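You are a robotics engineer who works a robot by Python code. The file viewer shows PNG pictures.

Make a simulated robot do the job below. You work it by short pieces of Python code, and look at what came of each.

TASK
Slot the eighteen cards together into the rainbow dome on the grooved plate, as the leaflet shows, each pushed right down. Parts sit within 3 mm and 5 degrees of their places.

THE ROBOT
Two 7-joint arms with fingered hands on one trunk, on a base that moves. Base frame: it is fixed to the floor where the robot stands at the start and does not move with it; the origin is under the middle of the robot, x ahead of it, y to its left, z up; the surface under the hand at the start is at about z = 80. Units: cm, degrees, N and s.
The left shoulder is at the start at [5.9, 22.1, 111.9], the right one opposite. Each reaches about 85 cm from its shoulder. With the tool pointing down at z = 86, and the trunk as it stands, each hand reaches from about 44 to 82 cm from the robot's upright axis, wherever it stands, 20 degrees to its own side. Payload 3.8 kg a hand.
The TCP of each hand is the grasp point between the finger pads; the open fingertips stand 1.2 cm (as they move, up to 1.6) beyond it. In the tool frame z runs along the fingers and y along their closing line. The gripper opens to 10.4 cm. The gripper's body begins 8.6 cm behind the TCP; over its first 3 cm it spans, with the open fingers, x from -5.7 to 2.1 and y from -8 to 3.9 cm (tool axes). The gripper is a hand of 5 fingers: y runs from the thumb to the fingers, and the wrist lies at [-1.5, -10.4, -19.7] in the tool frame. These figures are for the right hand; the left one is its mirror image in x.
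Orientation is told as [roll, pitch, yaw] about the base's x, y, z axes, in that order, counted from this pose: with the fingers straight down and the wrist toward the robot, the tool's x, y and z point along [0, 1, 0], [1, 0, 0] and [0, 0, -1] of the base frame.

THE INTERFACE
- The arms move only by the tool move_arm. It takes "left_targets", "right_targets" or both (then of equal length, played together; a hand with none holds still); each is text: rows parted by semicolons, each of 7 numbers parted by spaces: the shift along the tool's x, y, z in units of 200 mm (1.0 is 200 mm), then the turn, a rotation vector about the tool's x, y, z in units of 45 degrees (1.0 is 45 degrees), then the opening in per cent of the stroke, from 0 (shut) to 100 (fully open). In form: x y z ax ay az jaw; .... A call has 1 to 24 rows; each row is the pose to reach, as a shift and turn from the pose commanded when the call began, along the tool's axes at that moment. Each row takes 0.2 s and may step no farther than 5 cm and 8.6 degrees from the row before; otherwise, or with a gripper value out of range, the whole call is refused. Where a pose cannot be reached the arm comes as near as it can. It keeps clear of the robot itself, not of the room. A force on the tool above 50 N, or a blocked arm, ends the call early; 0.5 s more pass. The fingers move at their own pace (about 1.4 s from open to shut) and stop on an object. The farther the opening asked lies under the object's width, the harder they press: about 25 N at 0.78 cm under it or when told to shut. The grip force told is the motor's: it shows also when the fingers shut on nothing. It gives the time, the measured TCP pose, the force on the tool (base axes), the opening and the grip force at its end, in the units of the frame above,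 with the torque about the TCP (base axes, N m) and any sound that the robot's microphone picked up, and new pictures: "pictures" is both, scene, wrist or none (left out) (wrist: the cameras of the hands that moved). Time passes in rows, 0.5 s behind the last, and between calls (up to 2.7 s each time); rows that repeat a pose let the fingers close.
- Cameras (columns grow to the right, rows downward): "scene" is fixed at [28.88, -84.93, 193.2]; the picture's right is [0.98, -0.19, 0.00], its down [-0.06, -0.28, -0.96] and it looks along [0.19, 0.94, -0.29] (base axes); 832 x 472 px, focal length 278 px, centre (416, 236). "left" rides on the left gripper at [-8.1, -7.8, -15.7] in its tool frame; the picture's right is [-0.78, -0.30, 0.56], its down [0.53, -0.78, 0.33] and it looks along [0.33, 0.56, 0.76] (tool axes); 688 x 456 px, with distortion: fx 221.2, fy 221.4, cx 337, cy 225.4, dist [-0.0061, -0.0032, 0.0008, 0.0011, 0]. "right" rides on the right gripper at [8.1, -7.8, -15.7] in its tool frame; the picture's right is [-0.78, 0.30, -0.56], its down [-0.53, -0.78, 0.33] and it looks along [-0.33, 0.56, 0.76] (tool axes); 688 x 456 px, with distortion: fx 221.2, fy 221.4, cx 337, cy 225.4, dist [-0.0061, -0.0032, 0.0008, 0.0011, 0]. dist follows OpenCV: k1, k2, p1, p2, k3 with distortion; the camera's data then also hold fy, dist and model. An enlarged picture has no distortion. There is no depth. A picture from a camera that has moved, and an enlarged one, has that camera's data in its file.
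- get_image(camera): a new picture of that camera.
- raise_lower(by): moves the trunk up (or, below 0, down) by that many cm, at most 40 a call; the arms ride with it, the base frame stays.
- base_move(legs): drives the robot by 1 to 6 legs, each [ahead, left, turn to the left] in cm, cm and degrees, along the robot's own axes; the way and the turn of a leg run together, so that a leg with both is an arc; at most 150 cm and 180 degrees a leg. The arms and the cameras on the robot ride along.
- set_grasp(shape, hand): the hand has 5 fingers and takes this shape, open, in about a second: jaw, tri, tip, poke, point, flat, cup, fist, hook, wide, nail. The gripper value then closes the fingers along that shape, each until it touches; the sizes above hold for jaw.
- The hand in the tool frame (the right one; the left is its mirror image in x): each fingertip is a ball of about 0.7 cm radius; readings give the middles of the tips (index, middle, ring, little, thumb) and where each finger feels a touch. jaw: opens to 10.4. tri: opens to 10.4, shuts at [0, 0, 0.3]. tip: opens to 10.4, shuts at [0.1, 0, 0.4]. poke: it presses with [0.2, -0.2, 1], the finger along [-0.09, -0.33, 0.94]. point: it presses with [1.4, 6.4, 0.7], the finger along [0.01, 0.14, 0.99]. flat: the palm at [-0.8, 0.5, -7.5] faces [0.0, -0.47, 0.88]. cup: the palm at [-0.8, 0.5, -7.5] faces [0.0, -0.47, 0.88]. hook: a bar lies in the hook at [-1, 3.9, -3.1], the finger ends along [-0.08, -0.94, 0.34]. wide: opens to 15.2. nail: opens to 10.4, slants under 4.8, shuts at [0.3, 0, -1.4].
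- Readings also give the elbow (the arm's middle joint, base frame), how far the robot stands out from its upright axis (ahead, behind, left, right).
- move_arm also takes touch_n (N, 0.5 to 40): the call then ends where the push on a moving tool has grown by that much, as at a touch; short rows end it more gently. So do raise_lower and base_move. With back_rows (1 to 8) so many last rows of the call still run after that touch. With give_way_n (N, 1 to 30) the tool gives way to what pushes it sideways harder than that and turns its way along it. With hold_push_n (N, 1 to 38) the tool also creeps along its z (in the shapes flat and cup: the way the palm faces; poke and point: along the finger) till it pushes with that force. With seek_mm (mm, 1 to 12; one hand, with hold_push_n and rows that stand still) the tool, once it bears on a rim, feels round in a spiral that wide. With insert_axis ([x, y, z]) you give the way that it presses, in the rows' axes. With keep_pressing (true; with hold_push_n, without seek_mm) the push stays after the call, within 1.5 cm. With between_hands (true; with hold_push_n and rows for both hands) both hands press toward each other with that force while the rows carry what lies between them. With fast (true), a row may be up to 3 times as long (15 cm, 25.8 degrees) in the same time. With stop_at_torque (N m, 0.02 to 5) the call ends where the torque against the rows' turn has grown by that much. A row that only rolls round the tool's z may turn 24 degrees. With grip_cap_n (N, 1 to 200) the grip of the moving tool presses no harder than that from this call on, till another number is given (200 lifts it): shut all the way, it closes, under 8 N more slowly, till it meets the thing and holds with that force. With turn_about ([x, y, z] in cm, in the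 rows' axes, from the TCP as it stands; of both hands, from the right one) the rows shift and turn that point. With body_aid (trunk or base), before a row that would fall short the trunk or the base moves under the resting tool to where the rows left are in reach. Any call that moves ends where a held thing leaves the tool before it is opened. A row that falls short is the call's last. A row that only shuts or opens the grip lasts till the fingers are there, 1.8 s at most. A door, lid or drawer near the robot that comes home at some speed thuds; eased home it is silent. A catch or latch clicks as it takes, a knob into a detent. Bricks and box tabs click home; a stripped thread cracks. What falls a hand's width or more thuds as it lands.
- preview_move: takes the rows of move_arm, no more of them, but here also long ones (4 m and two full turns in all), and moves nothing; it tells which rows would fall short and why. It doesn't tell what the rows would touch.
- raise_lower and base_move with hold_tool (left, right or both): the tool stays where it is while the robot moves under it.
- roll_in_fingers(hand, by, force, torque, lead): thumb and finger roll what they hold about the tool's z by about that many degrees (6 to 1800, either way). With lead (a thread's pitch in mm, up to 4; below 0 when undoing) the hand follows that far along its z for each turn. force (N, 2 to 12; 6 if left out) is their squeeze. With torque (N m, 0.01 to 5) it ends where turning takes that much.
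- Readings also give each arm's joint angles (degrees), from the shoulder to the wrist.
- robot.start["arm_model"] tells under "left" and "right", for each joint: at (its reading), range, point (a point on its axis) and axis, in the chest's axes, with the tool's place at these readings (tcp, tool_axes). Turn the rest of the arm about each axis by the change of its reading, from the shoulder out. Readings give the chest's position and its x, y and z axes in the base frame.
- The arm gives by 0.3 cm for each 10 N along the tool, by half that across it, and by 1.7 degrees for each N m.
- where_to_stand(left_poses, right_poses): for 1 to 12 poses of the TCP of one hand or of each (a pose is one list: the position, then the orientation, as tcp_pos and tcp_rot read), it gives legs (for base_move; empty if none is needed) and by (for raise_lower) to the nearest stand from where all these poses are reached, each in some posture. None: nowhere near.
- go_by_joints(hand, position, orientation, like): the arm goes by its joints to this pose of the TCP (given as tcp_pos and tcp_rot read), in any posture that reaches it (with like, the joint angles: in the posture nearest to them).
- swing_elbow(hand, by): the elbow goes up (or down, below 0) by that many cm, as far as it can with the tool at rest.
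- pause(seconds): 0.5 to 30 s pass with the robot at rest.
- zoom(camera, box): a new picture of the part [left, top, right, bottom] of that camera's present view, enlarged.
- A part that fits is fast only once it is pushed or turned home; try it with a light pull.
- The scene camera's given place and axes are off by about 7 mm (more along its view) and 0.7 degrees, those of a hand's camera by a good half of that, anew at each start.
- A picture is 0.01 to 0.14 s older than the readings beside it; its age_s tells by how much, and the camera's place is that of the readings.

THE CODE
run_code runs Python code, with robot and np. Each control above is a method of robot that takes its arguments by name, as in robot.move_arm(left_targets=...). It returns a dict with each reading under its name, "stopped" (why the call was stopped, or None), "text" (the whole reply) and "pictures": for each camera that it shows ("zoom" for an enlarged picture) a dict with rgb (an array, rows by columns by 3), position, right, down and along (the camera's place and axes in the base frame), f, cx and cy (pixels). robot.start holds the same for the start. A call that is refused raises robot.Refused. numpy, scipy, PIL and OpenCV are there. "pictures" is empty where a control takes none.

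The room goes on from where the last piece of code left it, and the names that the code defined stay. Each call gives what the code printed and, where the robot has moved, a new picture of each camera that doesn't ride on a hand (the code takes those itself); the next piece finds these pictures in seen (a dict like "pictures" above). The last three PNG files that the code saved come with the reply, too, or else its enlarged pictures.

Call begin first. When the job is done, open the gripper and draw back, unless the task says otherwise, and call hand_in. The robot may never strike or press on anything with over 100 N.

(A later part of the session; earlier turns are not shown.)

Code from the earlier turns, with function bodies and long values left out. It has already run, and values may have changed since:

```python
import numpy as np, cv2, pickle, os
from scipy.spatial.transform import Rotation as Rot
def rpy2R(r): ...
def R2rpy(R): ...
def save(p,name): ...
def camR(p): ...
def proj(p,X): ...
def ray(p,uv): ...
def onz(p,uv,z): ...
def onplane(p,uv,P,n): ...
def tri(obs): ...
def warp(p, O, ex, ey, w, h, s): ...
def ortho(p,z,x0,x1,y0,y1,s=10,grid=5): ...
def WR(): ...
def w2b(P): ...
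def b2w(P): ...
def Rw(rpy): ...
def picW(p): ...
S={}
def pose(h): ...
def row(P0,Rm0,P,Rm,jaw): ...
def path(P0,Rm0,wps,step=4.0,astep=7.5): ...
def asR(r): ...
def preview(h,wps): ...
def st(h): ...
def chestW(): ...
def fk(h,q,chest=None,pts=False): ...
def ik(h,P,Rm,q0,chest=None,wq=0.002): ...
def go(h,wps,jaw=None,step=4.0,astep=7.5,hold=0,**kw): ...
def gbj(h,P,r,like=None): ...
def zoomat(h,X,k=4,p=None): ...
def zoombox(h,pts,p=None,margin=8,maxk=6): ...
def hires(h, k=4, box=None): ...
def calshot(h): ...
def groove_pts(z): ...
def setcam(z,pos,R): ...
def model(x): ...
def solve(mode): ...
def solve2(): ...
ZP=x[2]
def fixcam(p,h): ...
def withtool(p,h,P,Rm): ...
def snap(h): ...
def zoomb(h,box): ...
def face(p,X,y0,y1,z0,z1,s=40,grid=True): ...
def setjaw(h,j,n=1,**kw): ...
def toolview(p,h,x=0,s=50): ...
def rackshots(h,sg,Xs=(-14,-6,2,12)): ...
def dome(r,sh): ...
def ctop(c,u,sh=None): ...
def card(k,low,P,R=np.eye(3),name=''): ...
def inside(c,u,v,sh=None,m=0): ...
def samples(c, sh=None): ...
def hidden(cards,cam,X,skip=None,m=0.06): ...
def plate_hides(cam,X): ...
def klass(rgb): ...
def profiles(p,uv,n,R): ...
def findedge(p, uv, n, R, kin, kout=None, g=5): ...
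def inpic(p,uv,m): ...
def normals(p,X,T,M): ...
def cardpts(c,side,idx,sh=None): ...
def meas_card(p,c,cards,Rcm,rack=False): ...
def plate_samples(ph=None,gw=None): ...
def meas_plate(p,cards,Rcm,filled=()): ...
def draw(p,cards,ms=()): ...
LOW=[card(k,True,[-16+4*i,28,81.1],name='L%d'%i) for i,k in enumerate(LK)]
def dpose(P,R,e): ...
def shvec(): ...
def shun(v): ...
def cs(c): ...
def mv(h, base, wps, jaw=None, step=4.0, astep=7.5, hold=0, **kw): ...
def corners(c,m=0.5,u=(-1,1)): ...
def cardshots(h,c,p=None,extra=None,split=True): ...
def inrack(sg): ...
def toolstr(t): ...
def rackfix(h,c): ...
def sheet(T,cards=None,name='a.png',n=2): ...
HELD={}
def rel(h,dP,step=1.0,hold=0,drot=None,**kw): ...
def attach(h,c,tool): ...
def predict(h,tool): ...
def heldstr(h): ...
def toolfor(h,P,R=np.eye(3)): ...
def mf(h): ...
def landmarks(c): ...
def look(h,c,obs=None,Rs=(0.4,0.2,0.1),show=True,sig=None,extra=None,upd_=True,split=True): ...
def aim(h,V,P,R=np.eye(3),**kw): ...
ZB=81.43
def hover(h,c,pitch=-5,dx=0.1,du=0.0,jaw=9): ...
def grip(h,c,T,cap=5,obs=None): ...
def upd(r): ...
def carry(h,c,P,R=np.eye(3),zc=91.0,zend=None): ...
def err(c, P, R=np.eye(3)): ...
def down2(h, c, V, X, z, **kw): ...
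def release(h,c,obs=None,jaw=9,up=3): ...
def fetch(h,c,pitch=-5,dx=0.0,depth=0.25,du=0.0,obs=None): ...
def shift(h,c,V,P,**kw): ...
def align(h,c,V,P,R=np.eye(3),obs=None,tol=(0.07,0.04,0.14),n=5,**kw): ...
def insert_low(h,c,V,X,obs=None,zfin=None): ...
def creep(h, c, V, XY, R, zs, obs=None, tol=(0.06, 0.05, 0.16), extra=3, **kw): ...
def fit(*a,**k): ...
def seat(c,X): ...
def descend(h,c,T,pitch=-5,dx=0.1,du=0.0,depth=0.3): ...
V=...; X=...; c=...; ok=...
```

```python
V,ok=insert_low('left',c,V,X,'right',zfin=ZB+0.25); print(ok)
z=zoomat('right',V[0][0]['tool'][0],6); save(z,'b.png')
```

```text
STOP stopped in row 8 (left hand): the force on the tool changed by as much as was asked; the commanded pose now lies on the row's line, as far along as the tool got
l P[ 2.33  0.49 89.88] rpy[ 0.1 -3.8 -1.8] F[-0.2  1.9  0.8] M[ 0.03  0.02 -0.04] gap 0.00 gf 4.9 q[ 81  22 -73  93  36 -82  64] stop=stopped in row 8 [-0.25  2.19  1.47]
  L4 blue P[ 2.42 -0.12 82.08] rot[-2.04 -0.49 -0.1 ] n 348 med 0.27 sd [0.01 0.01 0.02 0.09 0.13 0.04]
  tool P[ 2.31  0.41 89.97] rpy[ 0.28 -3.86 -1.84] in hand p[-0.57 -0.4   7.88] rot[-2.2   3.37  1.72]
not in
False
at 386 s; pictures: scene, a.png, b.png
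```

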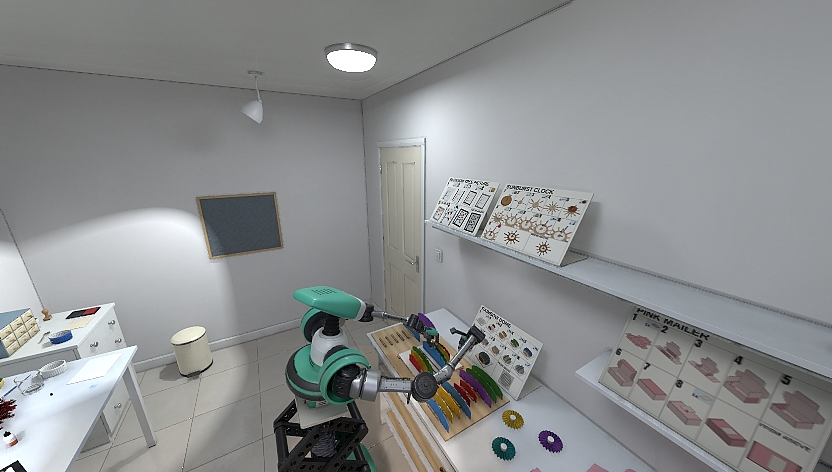

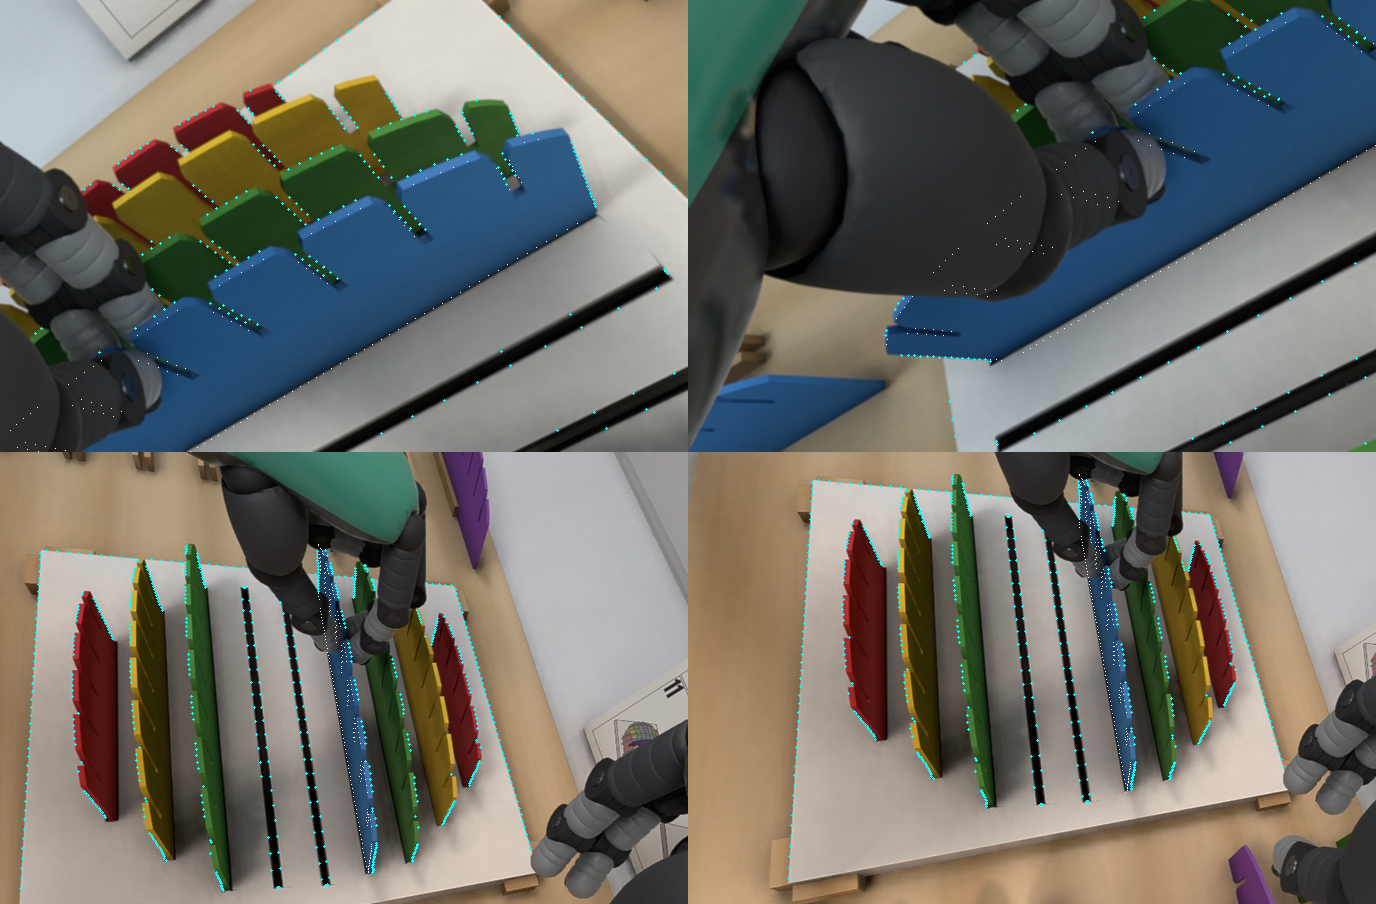

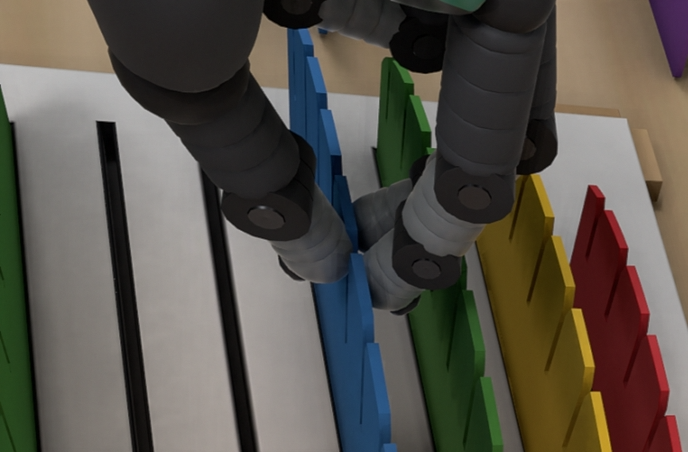

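```python
r=shift('left',c,V,[X,0.01,c['P'][2]+0.25],step=0.08,hold=3); print(st('left')[:150],mf('left'))
V=look('left',c,'right',Rs=(0.4,0.15,0.1))
```

```text
l P[ 2.17  0.49 90.06] rpy[ 0.1 -3.8 -1.9] F[ 0.1 -0.8  0.3] M[0.01 0.01 0.03] gap 0.00 gf 4.9 q[ 82  23 -73  94  37 -82  64] stop=None [ 0.16  0.06 -0.33]
  L4 blue P[ 2.4  -0.03 82.29] rot[-1.6  -1.38 -0.07] n 378 med 0.31 sd [0.01 0.01 0.02 0.09 0.13 0.04]
  tool P[ 2.19  0.5  90.26] rpy[ 0.3  -3.85 -1.86] in hand p[-0.56 -0.31  7.97] rot[-1.77  2.48  1.78]
at 388 s; pictures: scene, a.png
```

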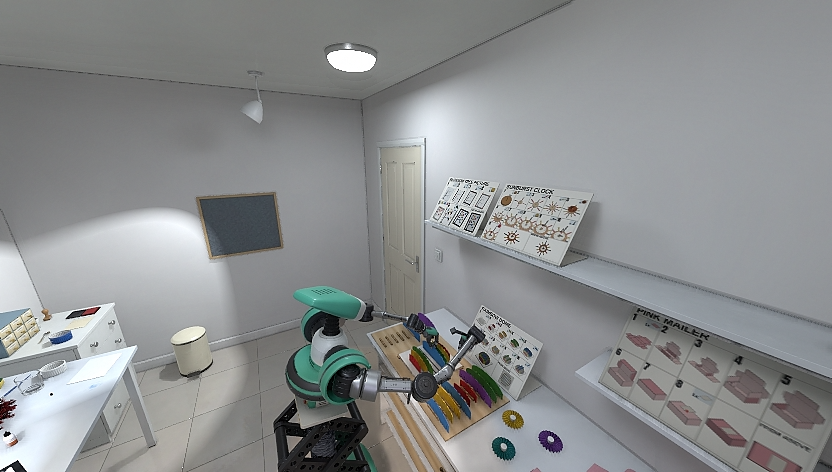

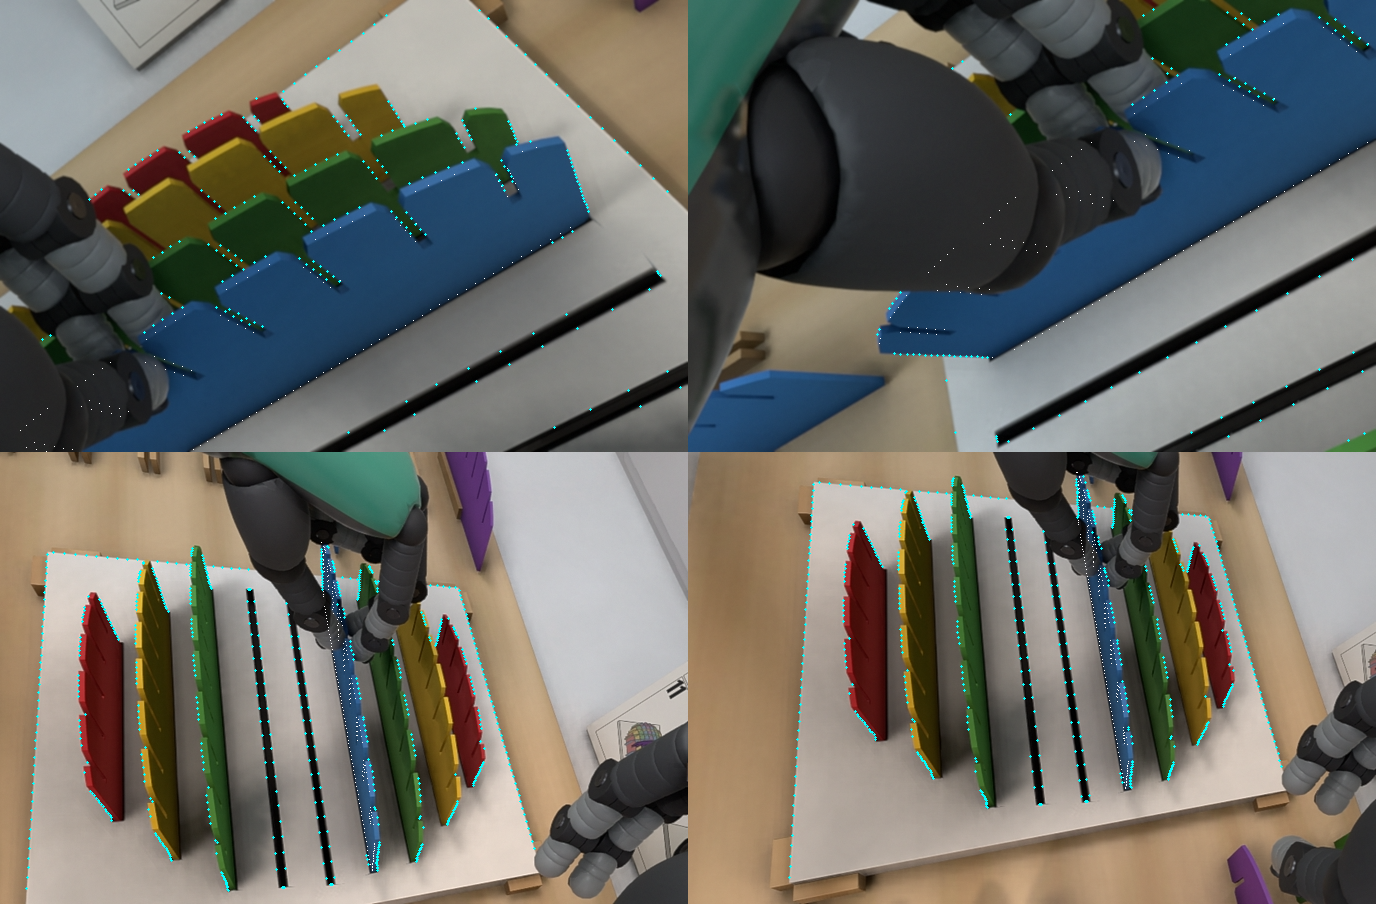

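```python
t=V[0][0]['tool']
r=mv('left',t,[(t[0]+[0.1,0.08,0],t[1]),(t[0]+[0.15,0.08,-0.4],t[1])],step=0.06,hold=3,touch_n=2.5); print(st('left')[:150],mf('left'))
V=look('left',c,'right',Rs=(0.4,0.15,0.1))
```

```text
l P[ 2.44  0.66 89.71] rpy[ 0.1 -3.8 -1.9] F[-0.2 -0.   0.4] M[-0.02  0.04  0.02] gap 0.00 gf 4.9 q[ 81  23 -73  93  36 -82  64] stop=None [-0.17 -0.17 -0.16]
  L4 blue P[ 2.44  0.02 81.91] rot[-2.27  0.09 -0.01] n 346 med 0.26 sd [0.01 0.01 0.02 0.09 0.14 0.04]
  tool P[ 2.44  0.64 89.86] rpy[ 0.28 -3.86 -1.89] in hand p[-0.67 -0.51  7.93] rot[-2.42  3.96  1.87]
at 391 s; pictures: scene, a.png
```

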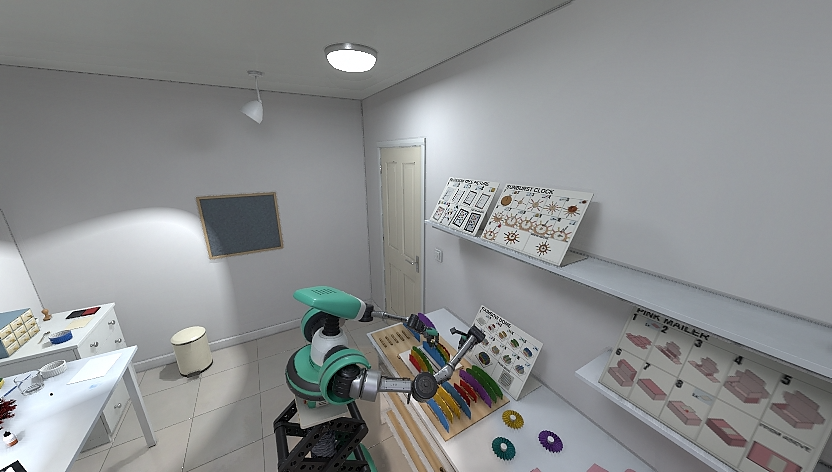

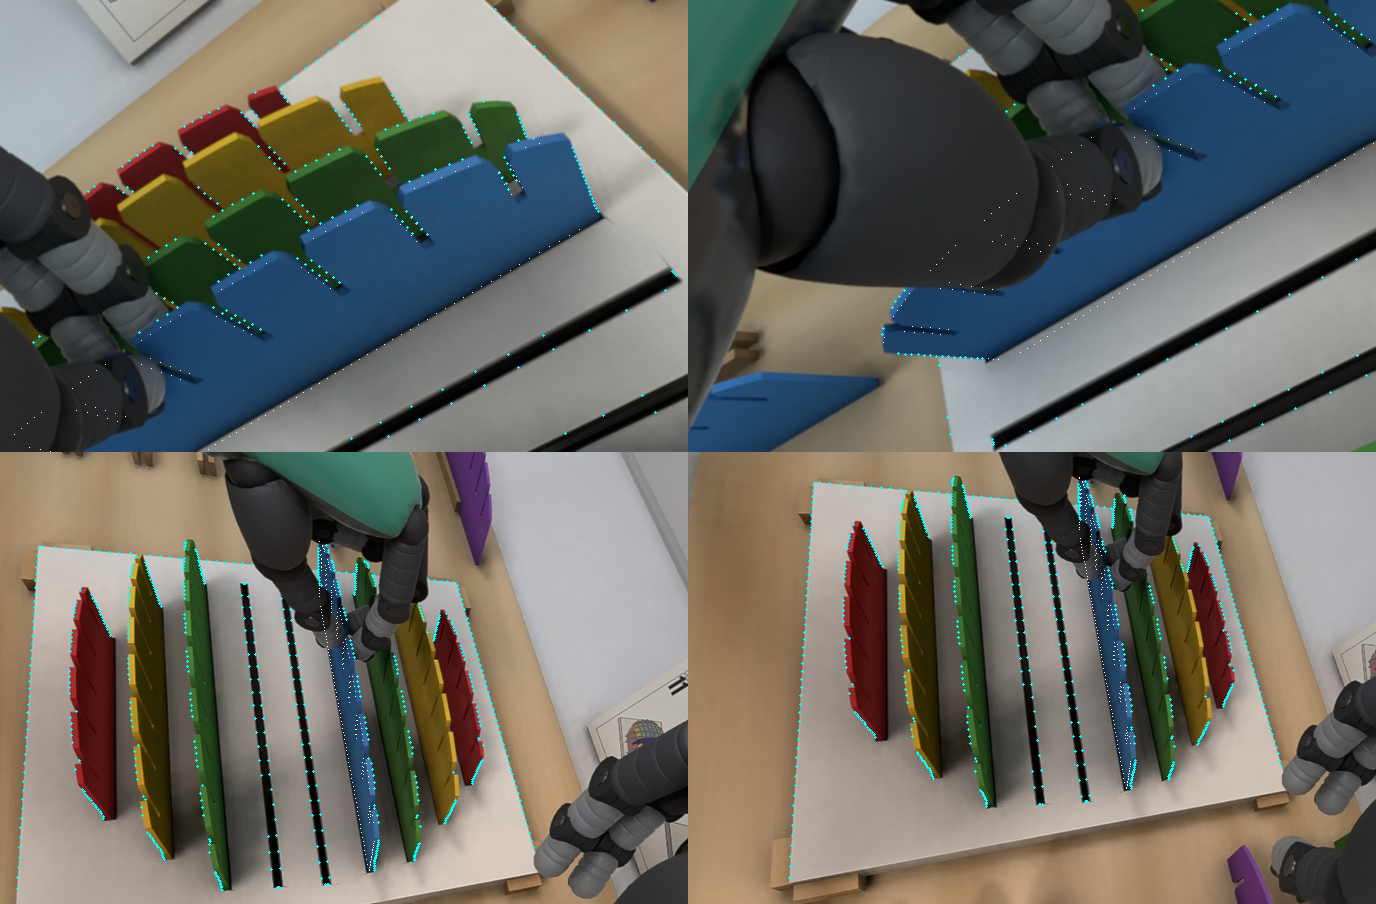

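```python
r=down2('left',c,V,X,ZB+0.1,step=0.05,touch_n=2.5,hold=3); print(st('left')[:150],mf('left'),S.get('left_touch'))
V=look('left',c,'right',Rs=(0.4,0.15,0.1))
save(zoomat('right',V[0][0]['tool'][0],6),'b.png')
```

```text
l P[ 2.37  0.26 89.48] rpy[ 0.1 -3.8 -1.9] F[ 0.7  0.4 -1. ] M[0.03 0.01 0.  ] gap 0.00 gf 5.3 q[ 81  22 -73  93  36 -82  64] stop=None [ 0.08  0.37 -0.27] [[-0.9, 0.13, 0.46], [0.75, 0.11, 0.4], None, None, [0.01, -0.08, 0.42]]
  L4 blue P[ 2.44 -0.03 81.56] rot[ 0.04 -0.27 -0.02] n 328 med 0.27 sd [0.01 0.01 0.02 0.1  0.14 0.04]
  tool P[ 2.39  0.31 89.53] rpy[ 0.3  -3.86 -1.88] in hand p[-0.38 -0.47  7.96] rot[-0.14  3.6   1.85]
at 393 s; pictures: scene, a.png, b.png
```

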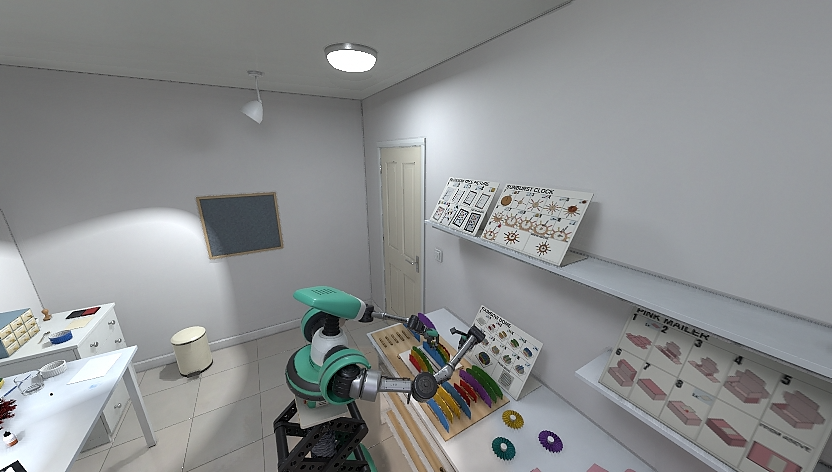

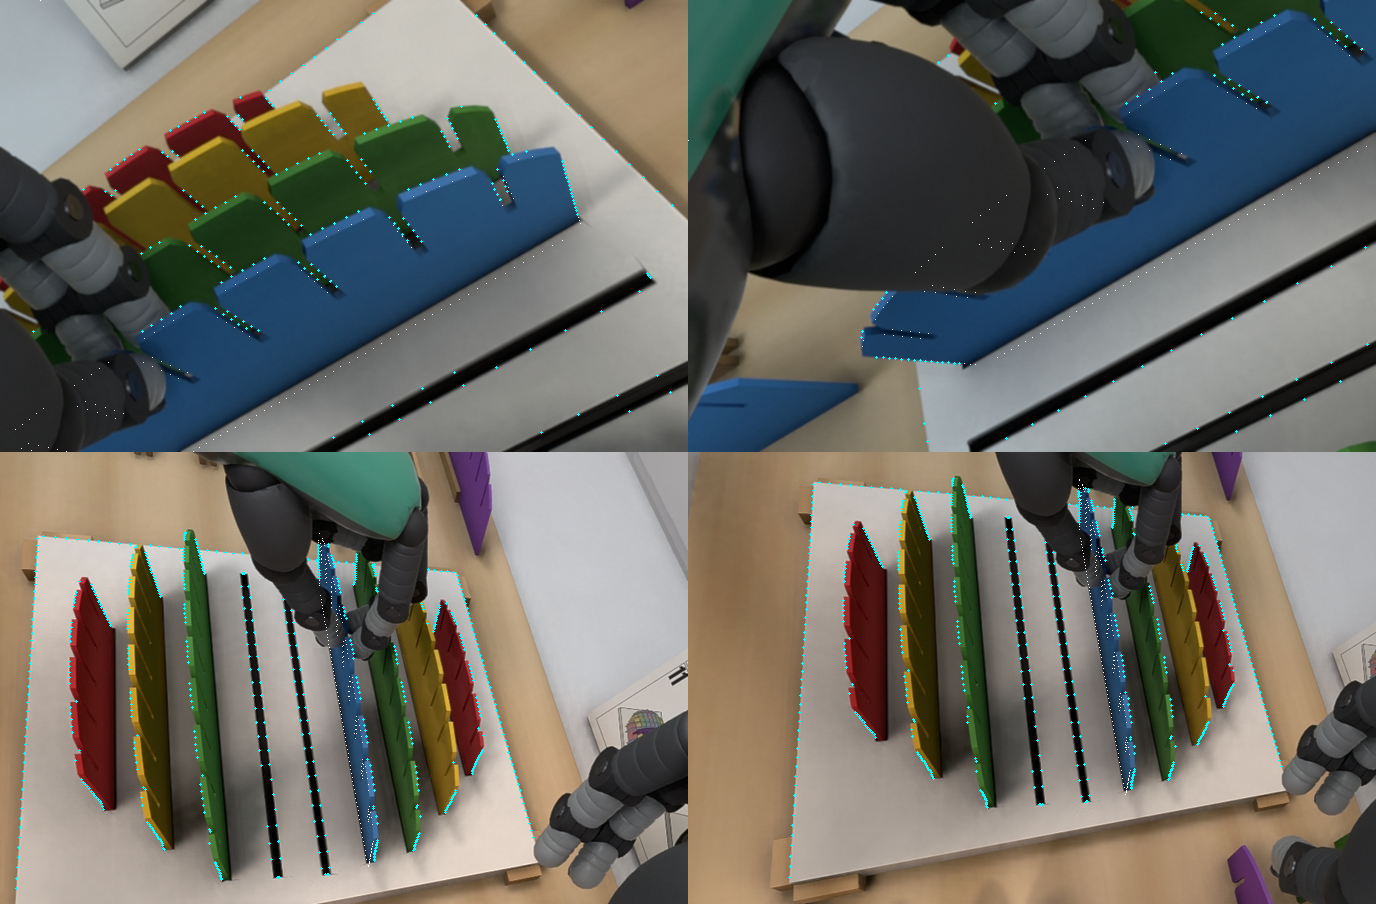

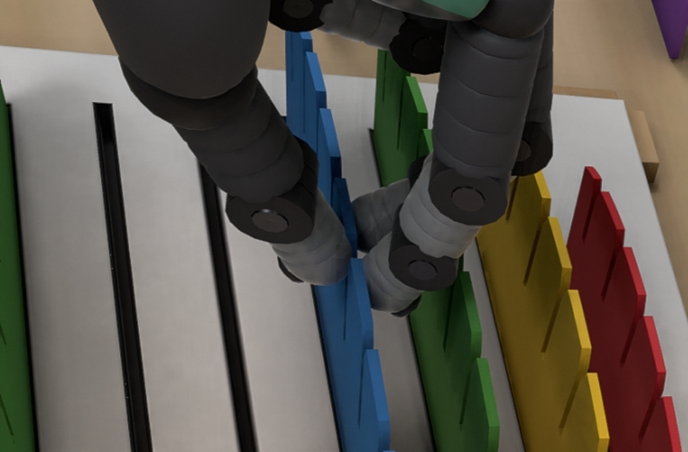

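```python
r=down2('left',c,V,X,ZB-0.2,step=0.05,touch_n=2.5,hold=3); print(st('left')[:150],mf('left'),S.get('left_touch'))
V=release('left',c,'right',jaw=7)
if abs(c['P'][2]-ZB)<0.08:
    seat(c,X); c=LOW[5]; X=-2.4
    go('right',[([5,-17.5,97],[18,0,66])]); print(st('right'),snap('right')['position'])
    if fetch('left',c,pitch=-4,dx=0.03,du=0.35,depth=0.2) and carry('left',c,[X,0,ZP+1.3]):
        V=look('left',c,'right',Rs=(0.7,0.3,0.12))
        V,ok=creep('left',c,V,[X,0],np.eye(3),[ZP+0.7,ZP+0.35,ZP+0.15],'right',extra=4); print(ok)
```

```text
STOP stopped in row 5 (left hand): the force on the tool changed by as much as was asked; the commanded pose now lies on the row's line, as far along as the tool got
l P[ 2.32  0.35 89.39] rpy[ 0.1 -3.8 -1.9] F[-0.7  0.8  2. ] M[0.03 0.01 0.04] gap 0.00 gf 4.9 q[ 81  22 -73  93  36 -82  64] stop=stopped in row 5 (l [-0.68  0.77  2.  ] [[-0.86, 0.16, 0.37], [0.81, 0.1, 0.43], None, None, [0.04, -0.05, 0.31]]
l P[ 2.3   0.26 89.29] rpy[ 0.1 -3.8 -1.9] F[-1.5 -0.7  1.3] M[0.05 0.   0.  ] gap 0.59 gf 0.1 q[ 81  22 -73  93  36 -82  64] stop=None [None, [0.83, 2.68, 0.16], None, None, None]
  L4 blue P[ 2.44 -0.03 81.47] rot[-0.31 -0.39 -0.02] n 329 med 0.21 sd [0.01 0.01 0.03 0.11 0.14 0.04]
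r P[  4.97 -17.25  97.02] rpy[18.  -0.2 65.8] F[-0.  -0.6  0.2] M[0.02 0.   0.01] gap 1.46 gf 0.0 q[ 88  25 -48  42  95 -95 -44] stop=None [ -0.52  -23.424 114.646]
tool P[ 4.05 28.27 91.27] rpy[ 0.24 -3.94 -0.03]
tool P[ 3.96 28.3  90.9 ] rpy[ 0.2  -3.95 -0.02]
l P[ 4.11 28.47 89.09] rpy[-0.7 -4.1  0.1] F[0.8 0.1 0.4] M[ 0.02 -0.03  0.01] gap 1.04 gf 0.0 q[ 72  60 -62  99  52 -62  40] stop=None [-0.1  -0.02  0.07] None
tool P[ 4.06 28.38 89.18] rpy[-0.43 -4.07  0.02]
l P[ 4.13 28.48 89.17] rpy[-0.6 -4.2  0. ] F[0.5 0.5 1. ] M[0.   0.01 0.04] gap 0.00 gf 4.9 q[ 72  60 -62  99  52 -62  40] stop=None [ 0.08 -0.06  0.34] [[-0.84, 0.28, 0.42], [0.88, 0.38, 0.38], [2.44, -0.66, -6.3], [3.61, -0.73, -6.79], [0.03, -0.97, 0.28]] [[-0.88, -0.12, 0.41], [0.92, -0.19, 0.27], None, None, [-0.05, -0.41, 0.27]]
l P[ 4.   28.45 90.92] rpy[-0.6 -4.2  0. ] F[ 0.1 -0.4  0.2] M[ 0.02 -0.02  0.02] gap 0.00 gf 4.6 q[ 73  60 -60  99  54 -64  39] stop=None [-0.38 -0.29  0.33]
  L5 blue P[ 3.79 27.94 82.87] rot[-0.8  -0.46 -5.38] n 194 med 0.12 sd [0.03 0.02 0.04 0.13 0.12 0.08]
in hand p[-0.41 -0.82  8.09] rot[-0.74  3.73 -5.39]
l P[-2.32  0.57 91.98] rpy[ 0.5 -3.5  5. ] F[-0.3  0.4 -0.1] M[0.01 0.01 0.01] gap 0.00 gf 5.1 q[ 84  24 -74 103  37 -94  75] stop=None
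  L5 blue P[-2.81  0.07 83.91] rot[-0.36  1.43 -4.24] n 363 med 0.14 sd [0.01 0.01 0.02 0.11 0.07 0.04]
  tool P[-2.34  0.47 91.99] rpy[ 0.68 -3.46  5.33] in hand p[-0.45 -0.99  8.02] rot[-1.61  4.74 -9.66]
  L5 blue P[-2.45 -0.01 83.15] rot[0.3  0.38 0.06] n 255 med 0.14 sd [0.01 0.01 0.03 0.13 0.09 0.05]
  tool P[-2.18  0.33 91.27] rpy[ 1.03 -4.91  9.2 ] in hand p[-0.44 -1.01  8.05] rot[-1.5   5.06 -9.28]
  err [0.057 0.006 0.117] z 83.15
  L5 blue P[-2.4  -0.02 82.76] rot[0.12 0.45 2.22] n 227 med 0.25 sd [0.01 0.01 0.04 0.14 0.11 0.04]
  tool P[-2.14  0.36 90.86] rpy[ 1.01 -4.83  9.19] in hand p[-0.47 -1.    8.03] rot[-1.48  5.12 -7.09]
  err [0.432 0.026 0.046] z 82.76
  L5 blue P[-2.24  0.07 82.68] rot[-0.09  0.27  0.86] n 273 med 0.28 sd [0.01 0.01 0.03 0.12 0.1  0.03]
  tool P[-2.    0.47 90.82] rpy[ 0.76 -5.09  7.21] in hand p[-0.47 -1.01  8.07] rot[-1.41  5.25 -6.44]
  err [0.323 0.076 0.035] z 82.68
  L5 blue P[-2.34  0.05 82.75] rot[ 0.37 -0.19 -0.37] n 274 med 0.21 sd [0.01 0.01 0.03 0.14 0.09 0.04]
  tool P[-2.15  0.36 90.83] rpy[ 1.03 -5.68  6.37] in hand p[-0.43 -1.02  8.02] rot[-1.32  5.34 -6.86]
  err [0.129 0.047 0.143] z 82.75
  L5 blue P[-2.53 -0.03 82.63] rot[-0.02  0.24  0.57] n 267 med 0.29 sd [0.01 0.01 0.04 0.14 0.09 0.04]
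  tool P[-2.3   0.34 90.72] rpy[ 0.62 -5.35  6.95] in hand p[-0.43 -1.03  8.02] rot[-1.24  5.49 -6.47]
  err [0.243 0.029 0.009] z 82.63
  L5 blue P[-2.43 -0.18 82.72] rot[-0.16  0.    0.58] n 265 med 0.22 sd [0.01 0.01 0.04 0.14 0.09 0.05]
  tool P[-2.24  0.22 90.75] rpy[ 0.28 -5.71  6.46] in hand p[-0.41 -1.03  7.96] rot[-1.03  5.66 -5.93]
  err [0.148 0.176 0.063] z 82.72
  L5 blue P[-2.46 -0.04 82.62] rot[-0.07  0.24  0.66] n 250 med 0.27 sd [0.01 0.01 0.04 0.14 0.1  0.05]
  tool P[-2.24  0.35 90.66] rpy[ 0.32 -5.66  5.94] in hand p[-0.41 -1.05  7.97] rot[-0.92  5.84 -5.34]
  err [0.187 0.04  0.027] z 82.62
False
at 427 s; pictures: scene, a.png
```

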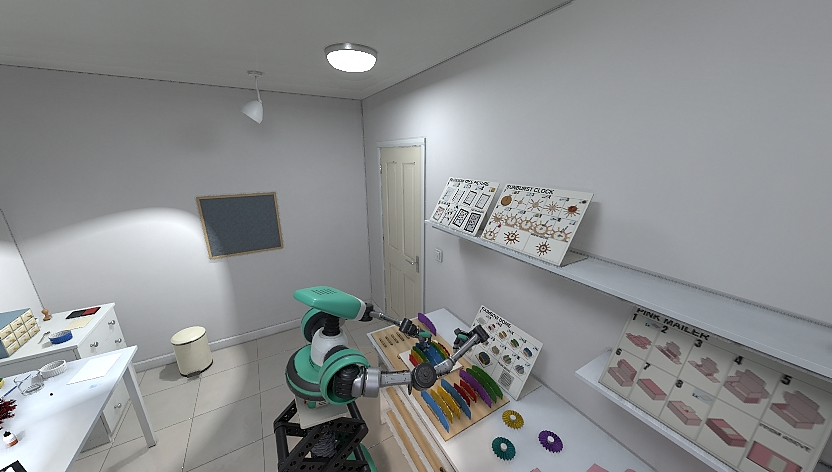

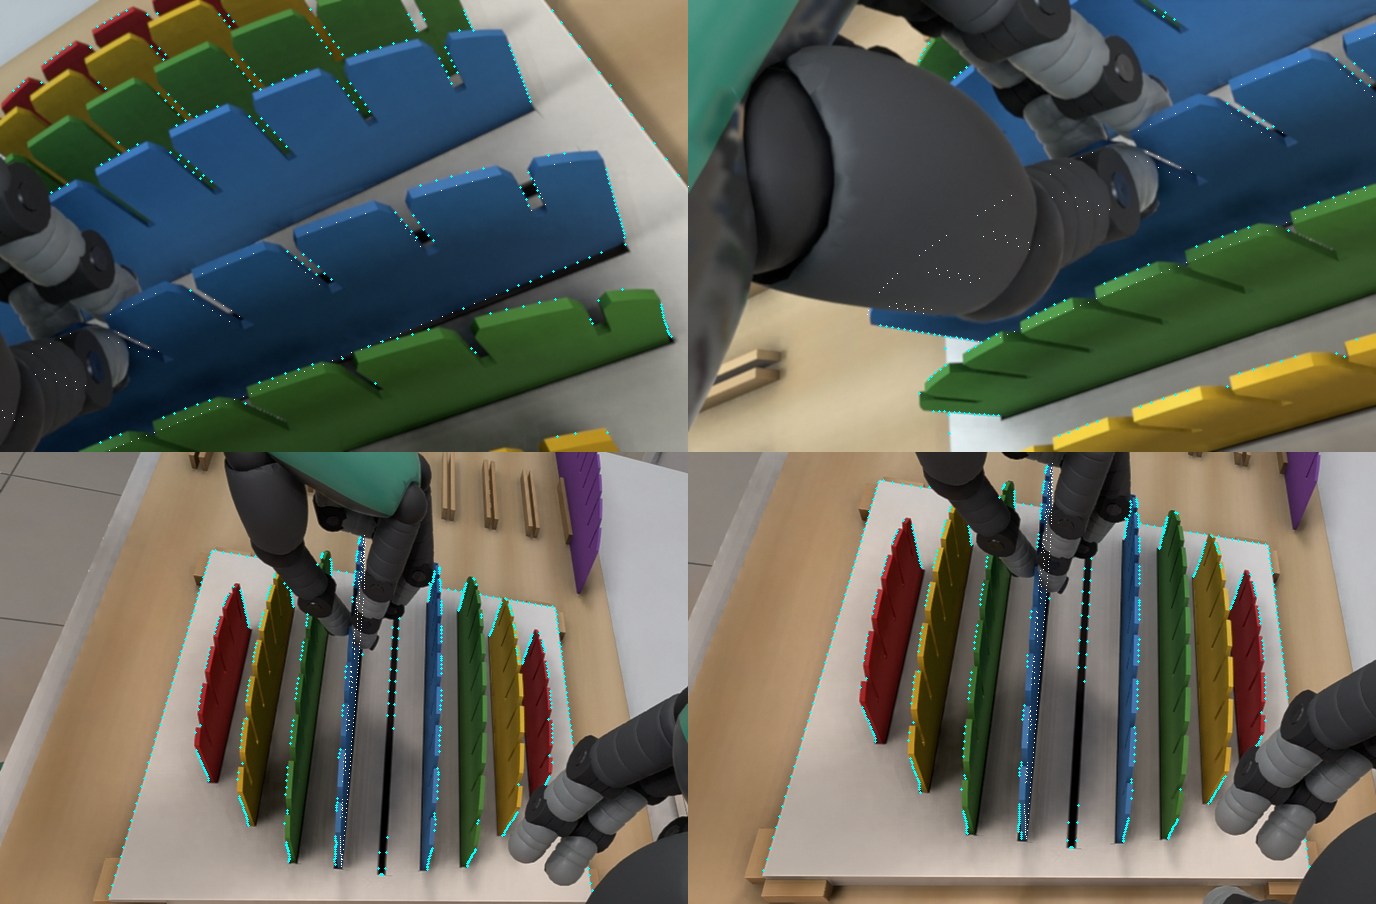

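```python
rel('left',[0,0,0.5],step=0.2,hold=2)
def settle(h,c,obs,n=5,t=4):
    last=None
    for i in range(n):
        upd(robot.pause(seconds=t)); print(S[h+'_grasp_force'],S[h+'_fingertips'],S.get(h+'_touch'))
        V=look(h,c,obs,Rs=(0.5,0.25,0.12)); cur=HELD[h][2]
        if last is not None and np.degrees(Rot.from_matrix(cur@last.T).magnitude())<0.2: break
        last=cur
    return V
V=settle('left',c,'right')
```

```text
5.0 [[-0.92, 0.43, 0.47], [0.85, 0.51, 0.39], [2.5, -0.55, -6.38], [3.72, -0.51, -6.88], [-0.01, -0.88, 0.32]] [[-0.8, -0.22, 0.46], [0.92, 0.03, 0.39], None, None, [-0.01, -0.33, 0.43]]
  L5 blue P[-2.44  0.05 83.18] rot[-0.21  0.29  0.87] n 279 med 0.24 sd [0.01 0.01 0.03 0.11 0.13 0.04]
  tool P[-2.23  0.46 91.29] rpy[ 0.34 -5.71  5.94] in hand p[-0.44 -1.06  8.04] rot[-1.07  5.95 -5.14]
5.1 [[-0.92, 0.43, 0.47], [0.85, 0.51, 0.39], [2.5, -0.55, -6.38], [3.72, -0.51, -6.88], [-0.01, -0.88, 0.32]] [[-0.87, -0.26, 0.4], [0.85, -0.03, 0.36], None, None, [0.02, -0.27, 0.38]]
  L5 blue P[-2.45  0.05 83.22] rot[-0.16  0.4   0.78] n 280 med 0.27 sd [0.01 0.01 0.05 0.14 0.13 0.05]
  tool P[-2.23  0.46 91.28] rpy[ 0.34 -5.71  5.95] in hand p[-0.44 -1.06  7.99] rot[-1.02  6.05 -5.23]
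at 436 s; pictures: scene, a.png
```

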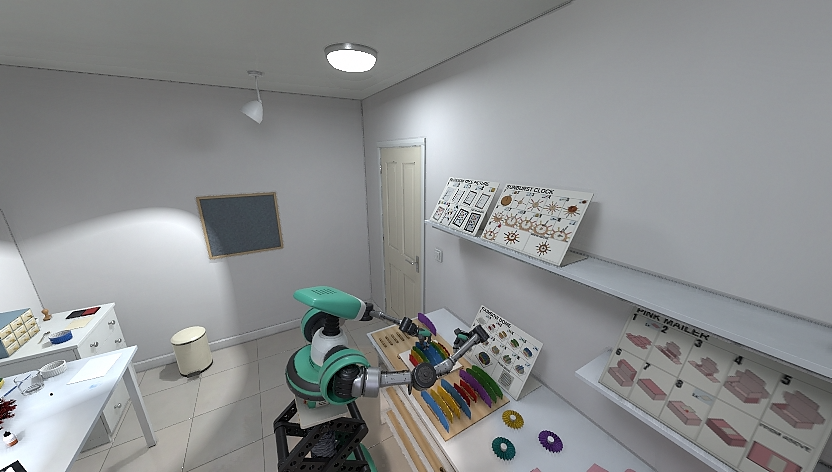

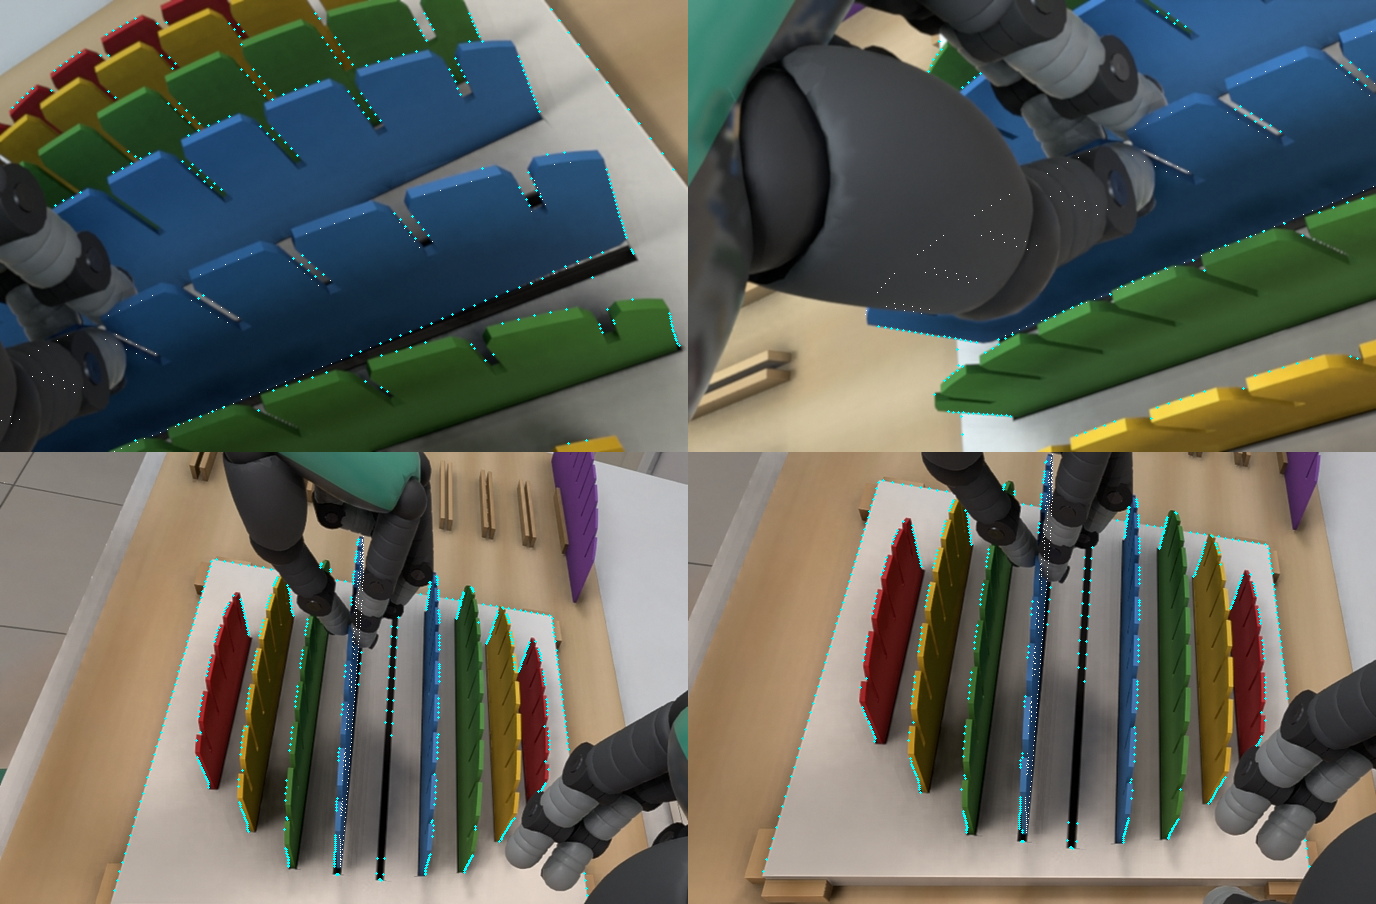

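```python
V,ok=creep('left',c,V,[X,0],np.eye(3),[ZP+0.5,ZP+0.3,ZP+0.15],'right',extra=4); print(ok)
if ok: V,ok=insert_low('left',c,V,X,'right',zfin=ZB+0.2); print(ok)
```

```text
L5 blue P[-2.38  0.02 82.88] rot[ 0.14  0.09 -0.15] n 274 med 0.19 sd [0.01 0.01 0.03 0.1  0.1  0.04]
  tool P[-2.2   0.38 90.99] rpy[ 0.72 -5.97  4.92] in hand p[-0.45 -1.06  8.04] rot[-1.11  5.98 -5.18]
  err [0.047 0.016 0.054] z 82.88
  L5 blue P[-2.44  0.06 82.82] rot[ 0.17  0.07 -0.15] n 297 med 0.20 sd [0.01 0.01 0.02 0.1  0.09 0.03]
  tool P[-2.26  0.42 90.93] rpy[ 0.75 -5.97  4.92] in hand p[-0.45 -1.05  8.03] rot[-1.11  5.95 -5.18]
  err [0.074 0.061 0.065] z 82.82
  L5 blue P[-2.35 -0.13 82.65] rot[-0.12 -0.8  -2.39] n 356 med 0.18 sd [0.01 0.01 0.02 0.1  0.07 0.03]
  tool P[-2.22  0.28 90.77] rpy[ 0.73 -5.98  4.92] in hand p[-0.49 -1.    8.05] rot[-1.61  5.04 -7.41]
  err [0.514 0.135 0.046] z 82.65
  L5 blue P[-2.36 -0.04 82.74] rot[ 0.15 -0.16 -0.11] n 272 med 0.22 sd [0.01 0.01 0.03 0.13 0.09 0.04]
  tool P[-2.17  0.33 90.82] rpy[ 0.95 -5.54  7.25] in hand p[-0.48 -1.01  8.01] rot[-1.51  5.21 -7.48]
  err [0.065 0.041 0.06 ] z 82.74
  L5 blue P[-2.38  0.07 82.66] rot[ 0.1  -0.17 -0.08] n 266 med 0.21 sd [0.01 0.01 0.03 0.14 0.09 0.04]
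  tool P[-2.19  0.44 90.77] rpy[ 0.99 -5.54  7.25] in hand p[-0.49 -1.01  8.04] rot[-1.59  5.2  -7.45]
  err [0.039 0.067 0.039] z 82.66
  L5 blue P[-2.38  0.03 82.71] rot[ 0.11 -0.17 -0.08] n 267 med 0.20 sd [0.01 0.01 0.03 0.13 0.09 0.04]
  tool P[-2.19  0.4  90.81] rpy[ 0.96 -5.54  7.25] in hand p[-0.49 -1.01  8.03] rot[-1.56  5.2  -7.45]
  err [0.041 0.027 0.042] z 82.71
True
l P[-2.25  0.38 89.78] rpy[ 0.8 -5.5  7.2] F[ 0.4  0.7 -0.5] M[0.03 0.01 0.04] gap 0.00 gf 4.9 q[ 81  23 -76 102  32 -94  78] stop=None [ 0.14 -0.24 -0.23]
  L5 blue P[-2.38 -0.02 81.8 ] rot[ 0.37 -0.22 -0.06] n 241 med 0.20 sd [0.01 0.01 0.03 0.16 0.13 0.04]
  tool P[-2.18  0.32 89.91] rpy[ 0.96 -5.43  7.24] in hand p[-0.45 -1.    8.04] rot[-1.28  5.04 -7.41]
l P[-2.34  0.58 89.71] rpy[ 0.8 -5.5  7.2] F[ 0.4  0.4 -0.4] M[ 0.    0.   -0.01] gap 0.00 gf 5.2 q[ 81  23 -76 103  32 -94  78] stop=None [-0.06 -0.14 -0.33] [[-0.79, -0.18, 0.47], [0.93, 0.0, 0.39], None, None, [0.01, -0.38, 0.4]]
  L5 blue P[-2.4   0.05 81.63] rot[-0.37 -0.31  0.02] n 249 med 0.23 sd [0.01 0.01 0.03 0.17 0.14 0.04]
  tool P[-2.22  0.48 89.75] rpy[ 0.9  -5.44  7.24] in hand p[-0.54 -1.    8.06] rot[-1.95  4.97 -7.33]
True
at 446 s; pictures: scene, a.png
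```

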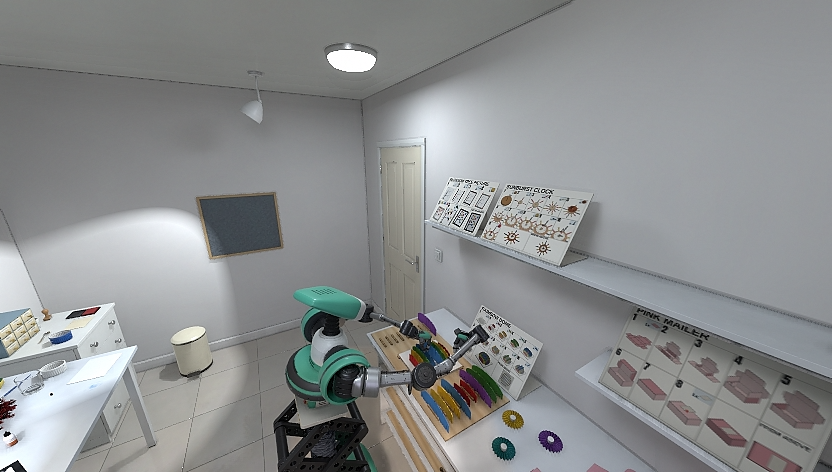

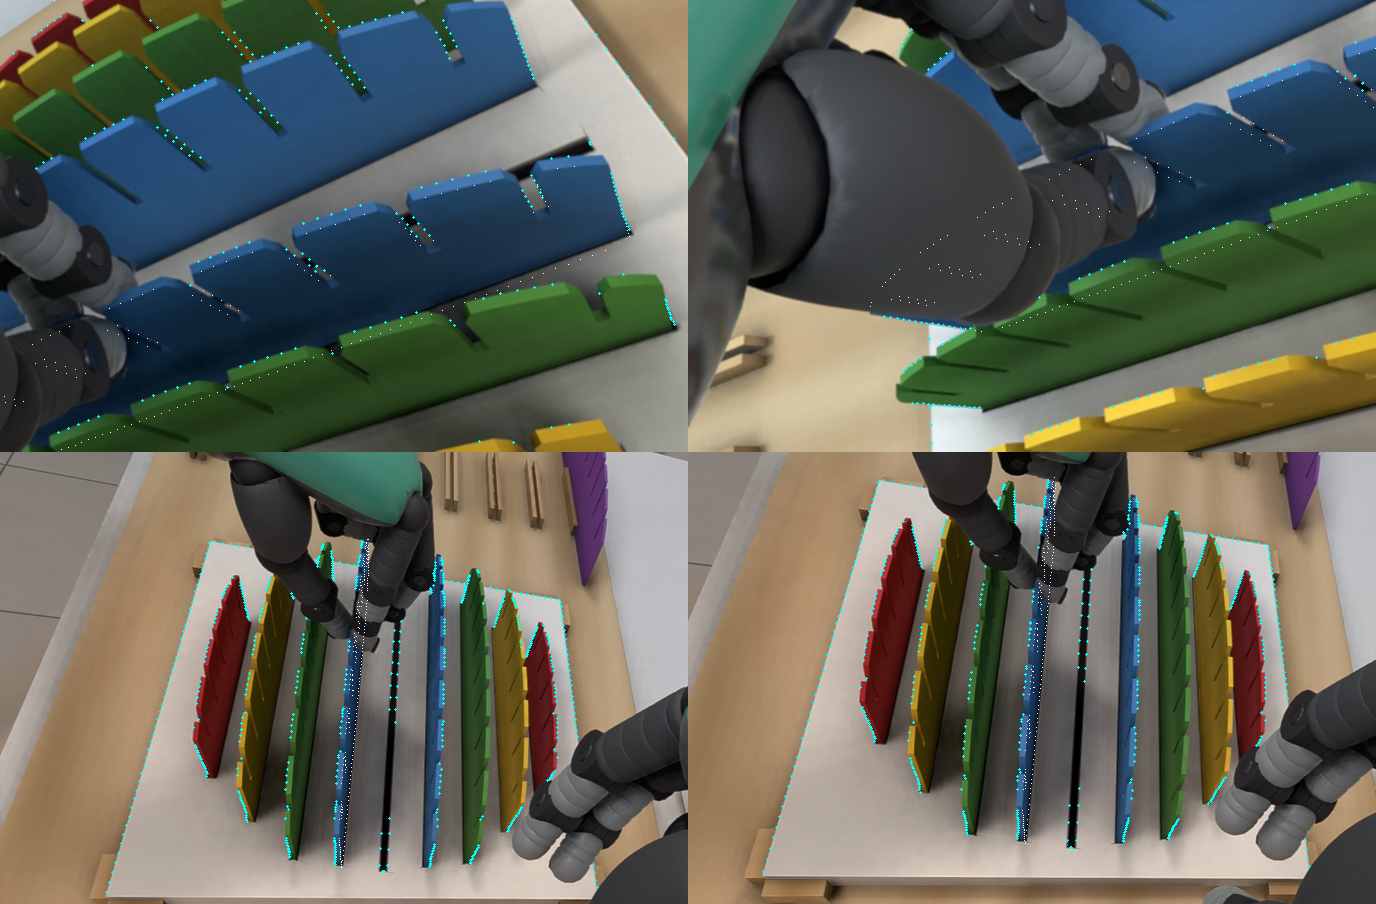

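```python
r=down2('left',c,V,X,ZB-0.2,step=0.05,touch_n=2.5,hold=3); print(st('left')[:150],mf('left'),S.get('left_touch'))
rel('left',[0,0,0.12],hold=1)
V=release('left',c,'right',jaw=7.5)
if abs(c['P'][2]-ZB)<0.08:
    seat(c,X); c=LOW[8]; X=0.0
    go('right',[([4,-17.5,97],[14,0,55])]); print(st('right'),snap('right')['position'])
    print(preview('left',[(np.array([16,28,93.5]),[0,-4,0]),(np.array([16,28,89]),[0,-4,0]),(np.array([16,28,99.3]),[0,-4,0])]).split('\n')[0])
    print(fetch('left',c,pitch=-4,dx=0.0,du=0.0,depth=0.35))
```

```text
STOP stopped in row 10 (left hand): the force on the tool changed by as much as was asked; the commanded pose now lies on the row's line, as far along as the tool got
l P[-2.28  0.4  89.49] rpy[ 0.8 -5.5  7.2] F[ 0.4 -0.4  1.7] M[ 0.   -0.02 -0.03] gap 0.00 gf 5.2 q[ 81  23 -76 102  32 -93  78] stop=stopped in row 1 [ 0.4  -0.36  1.7 ] [[-0.88, -0.17, 0.39], [0.93, 0.01, 0.35], None, None, [-0.06, -0.31, 0.31]]
l P[-2.27  0.45 89.4 ] rpy[ 0.8 -5.5  7.2] F[ 0.1 -0.5  0.1] M[-0.01  0.   -0.02] gap 1.13 gf 0.1 q[ 81  23 -76 102  32 -93  78] stop=None None
  L5 blue P[-2.45 -0.02 81.35] rot[-0.19  0.25  0.16] n 228 med 0.17 sd [0.04 0.01 0.03 0.16 0.34 0.09]
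r P[  4.24 -17.5   97.04] rpy[14.   0.2 54.7] F[ 0.2 -0.6  1. ] M[0.   0.   0.02] gap 1.46 gf 0.0 q[ 81  35 -47  64  92 -86 -28] stop=None [ -3.343 -21.678 114.519]
every row is in reach
tool P[16.18 27.95 91.35] rpy[ 0.11 -3.89 -0.03]
tool P[15.91 27.97 90.92] rpy[ 0.15 -3.91 -0.02]
l P[16.1  27.96 89.1 ] rpy[-0.2 -4.4 -0.2] F[-0.1 -0.6 -0.3] M[-0.01  0.04  0.  ] gap 1.11 gf 0.1 q[ 83  37 -65  61  56 -57  24] stop=None [ 0.32 -0.26 -0.08] None
tool P[16.04 27.87 89.27] rpy[-0.08 -4.31 -0.02]
tool P[16.04 28.   88.98] rpy[-0.06 -4.28 -0.04]
l P[16.28 28.07 88.99] rpy[-0.2 -4.4 -0.2] F[0.1 0.8 0.4] M[-0.02  0.03  0.  ] gap 0.01 gf 5.2 q[ 82  37 -65  61  56 -57  23] stop=None [ 0.03 -0.13  0.32] [[-0.82, 0.25, 0.41], [0.86, 0.27, 0.34], [2.45, -0.7, -6.16], [3.62, -0.79, -6.66], [0.04, -0.72, 0.3]] [[-0.86, -0.25, 0.26], [0.9, -0.2, 0.27], None, None, [-0.01, -0.49, 0.34]]
l P[15.98 28.1  90.81] rpy[-0.2 -4.4 -0.2] F[ 0.5  0.  -0.7] M[0.   0.   0.01] gap 0.01 gf 4.7 q[ 84  38 -64  62  56 -59  23] stop=None [ 0.23  0.04 -0.08]
  L8 purple P[15.72 28.11 82.95] rot[ 0.49 -0.52 -0.88] n 214 med 0.13 sd [0.07 0.07 0.07 0.14 0.13 0.12]
in hand p[ 0.06 -0.89  7.87] rot[ 0.6   3.86 -0.8 ]
True
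at 464 s; pictures: scene, a.png
```

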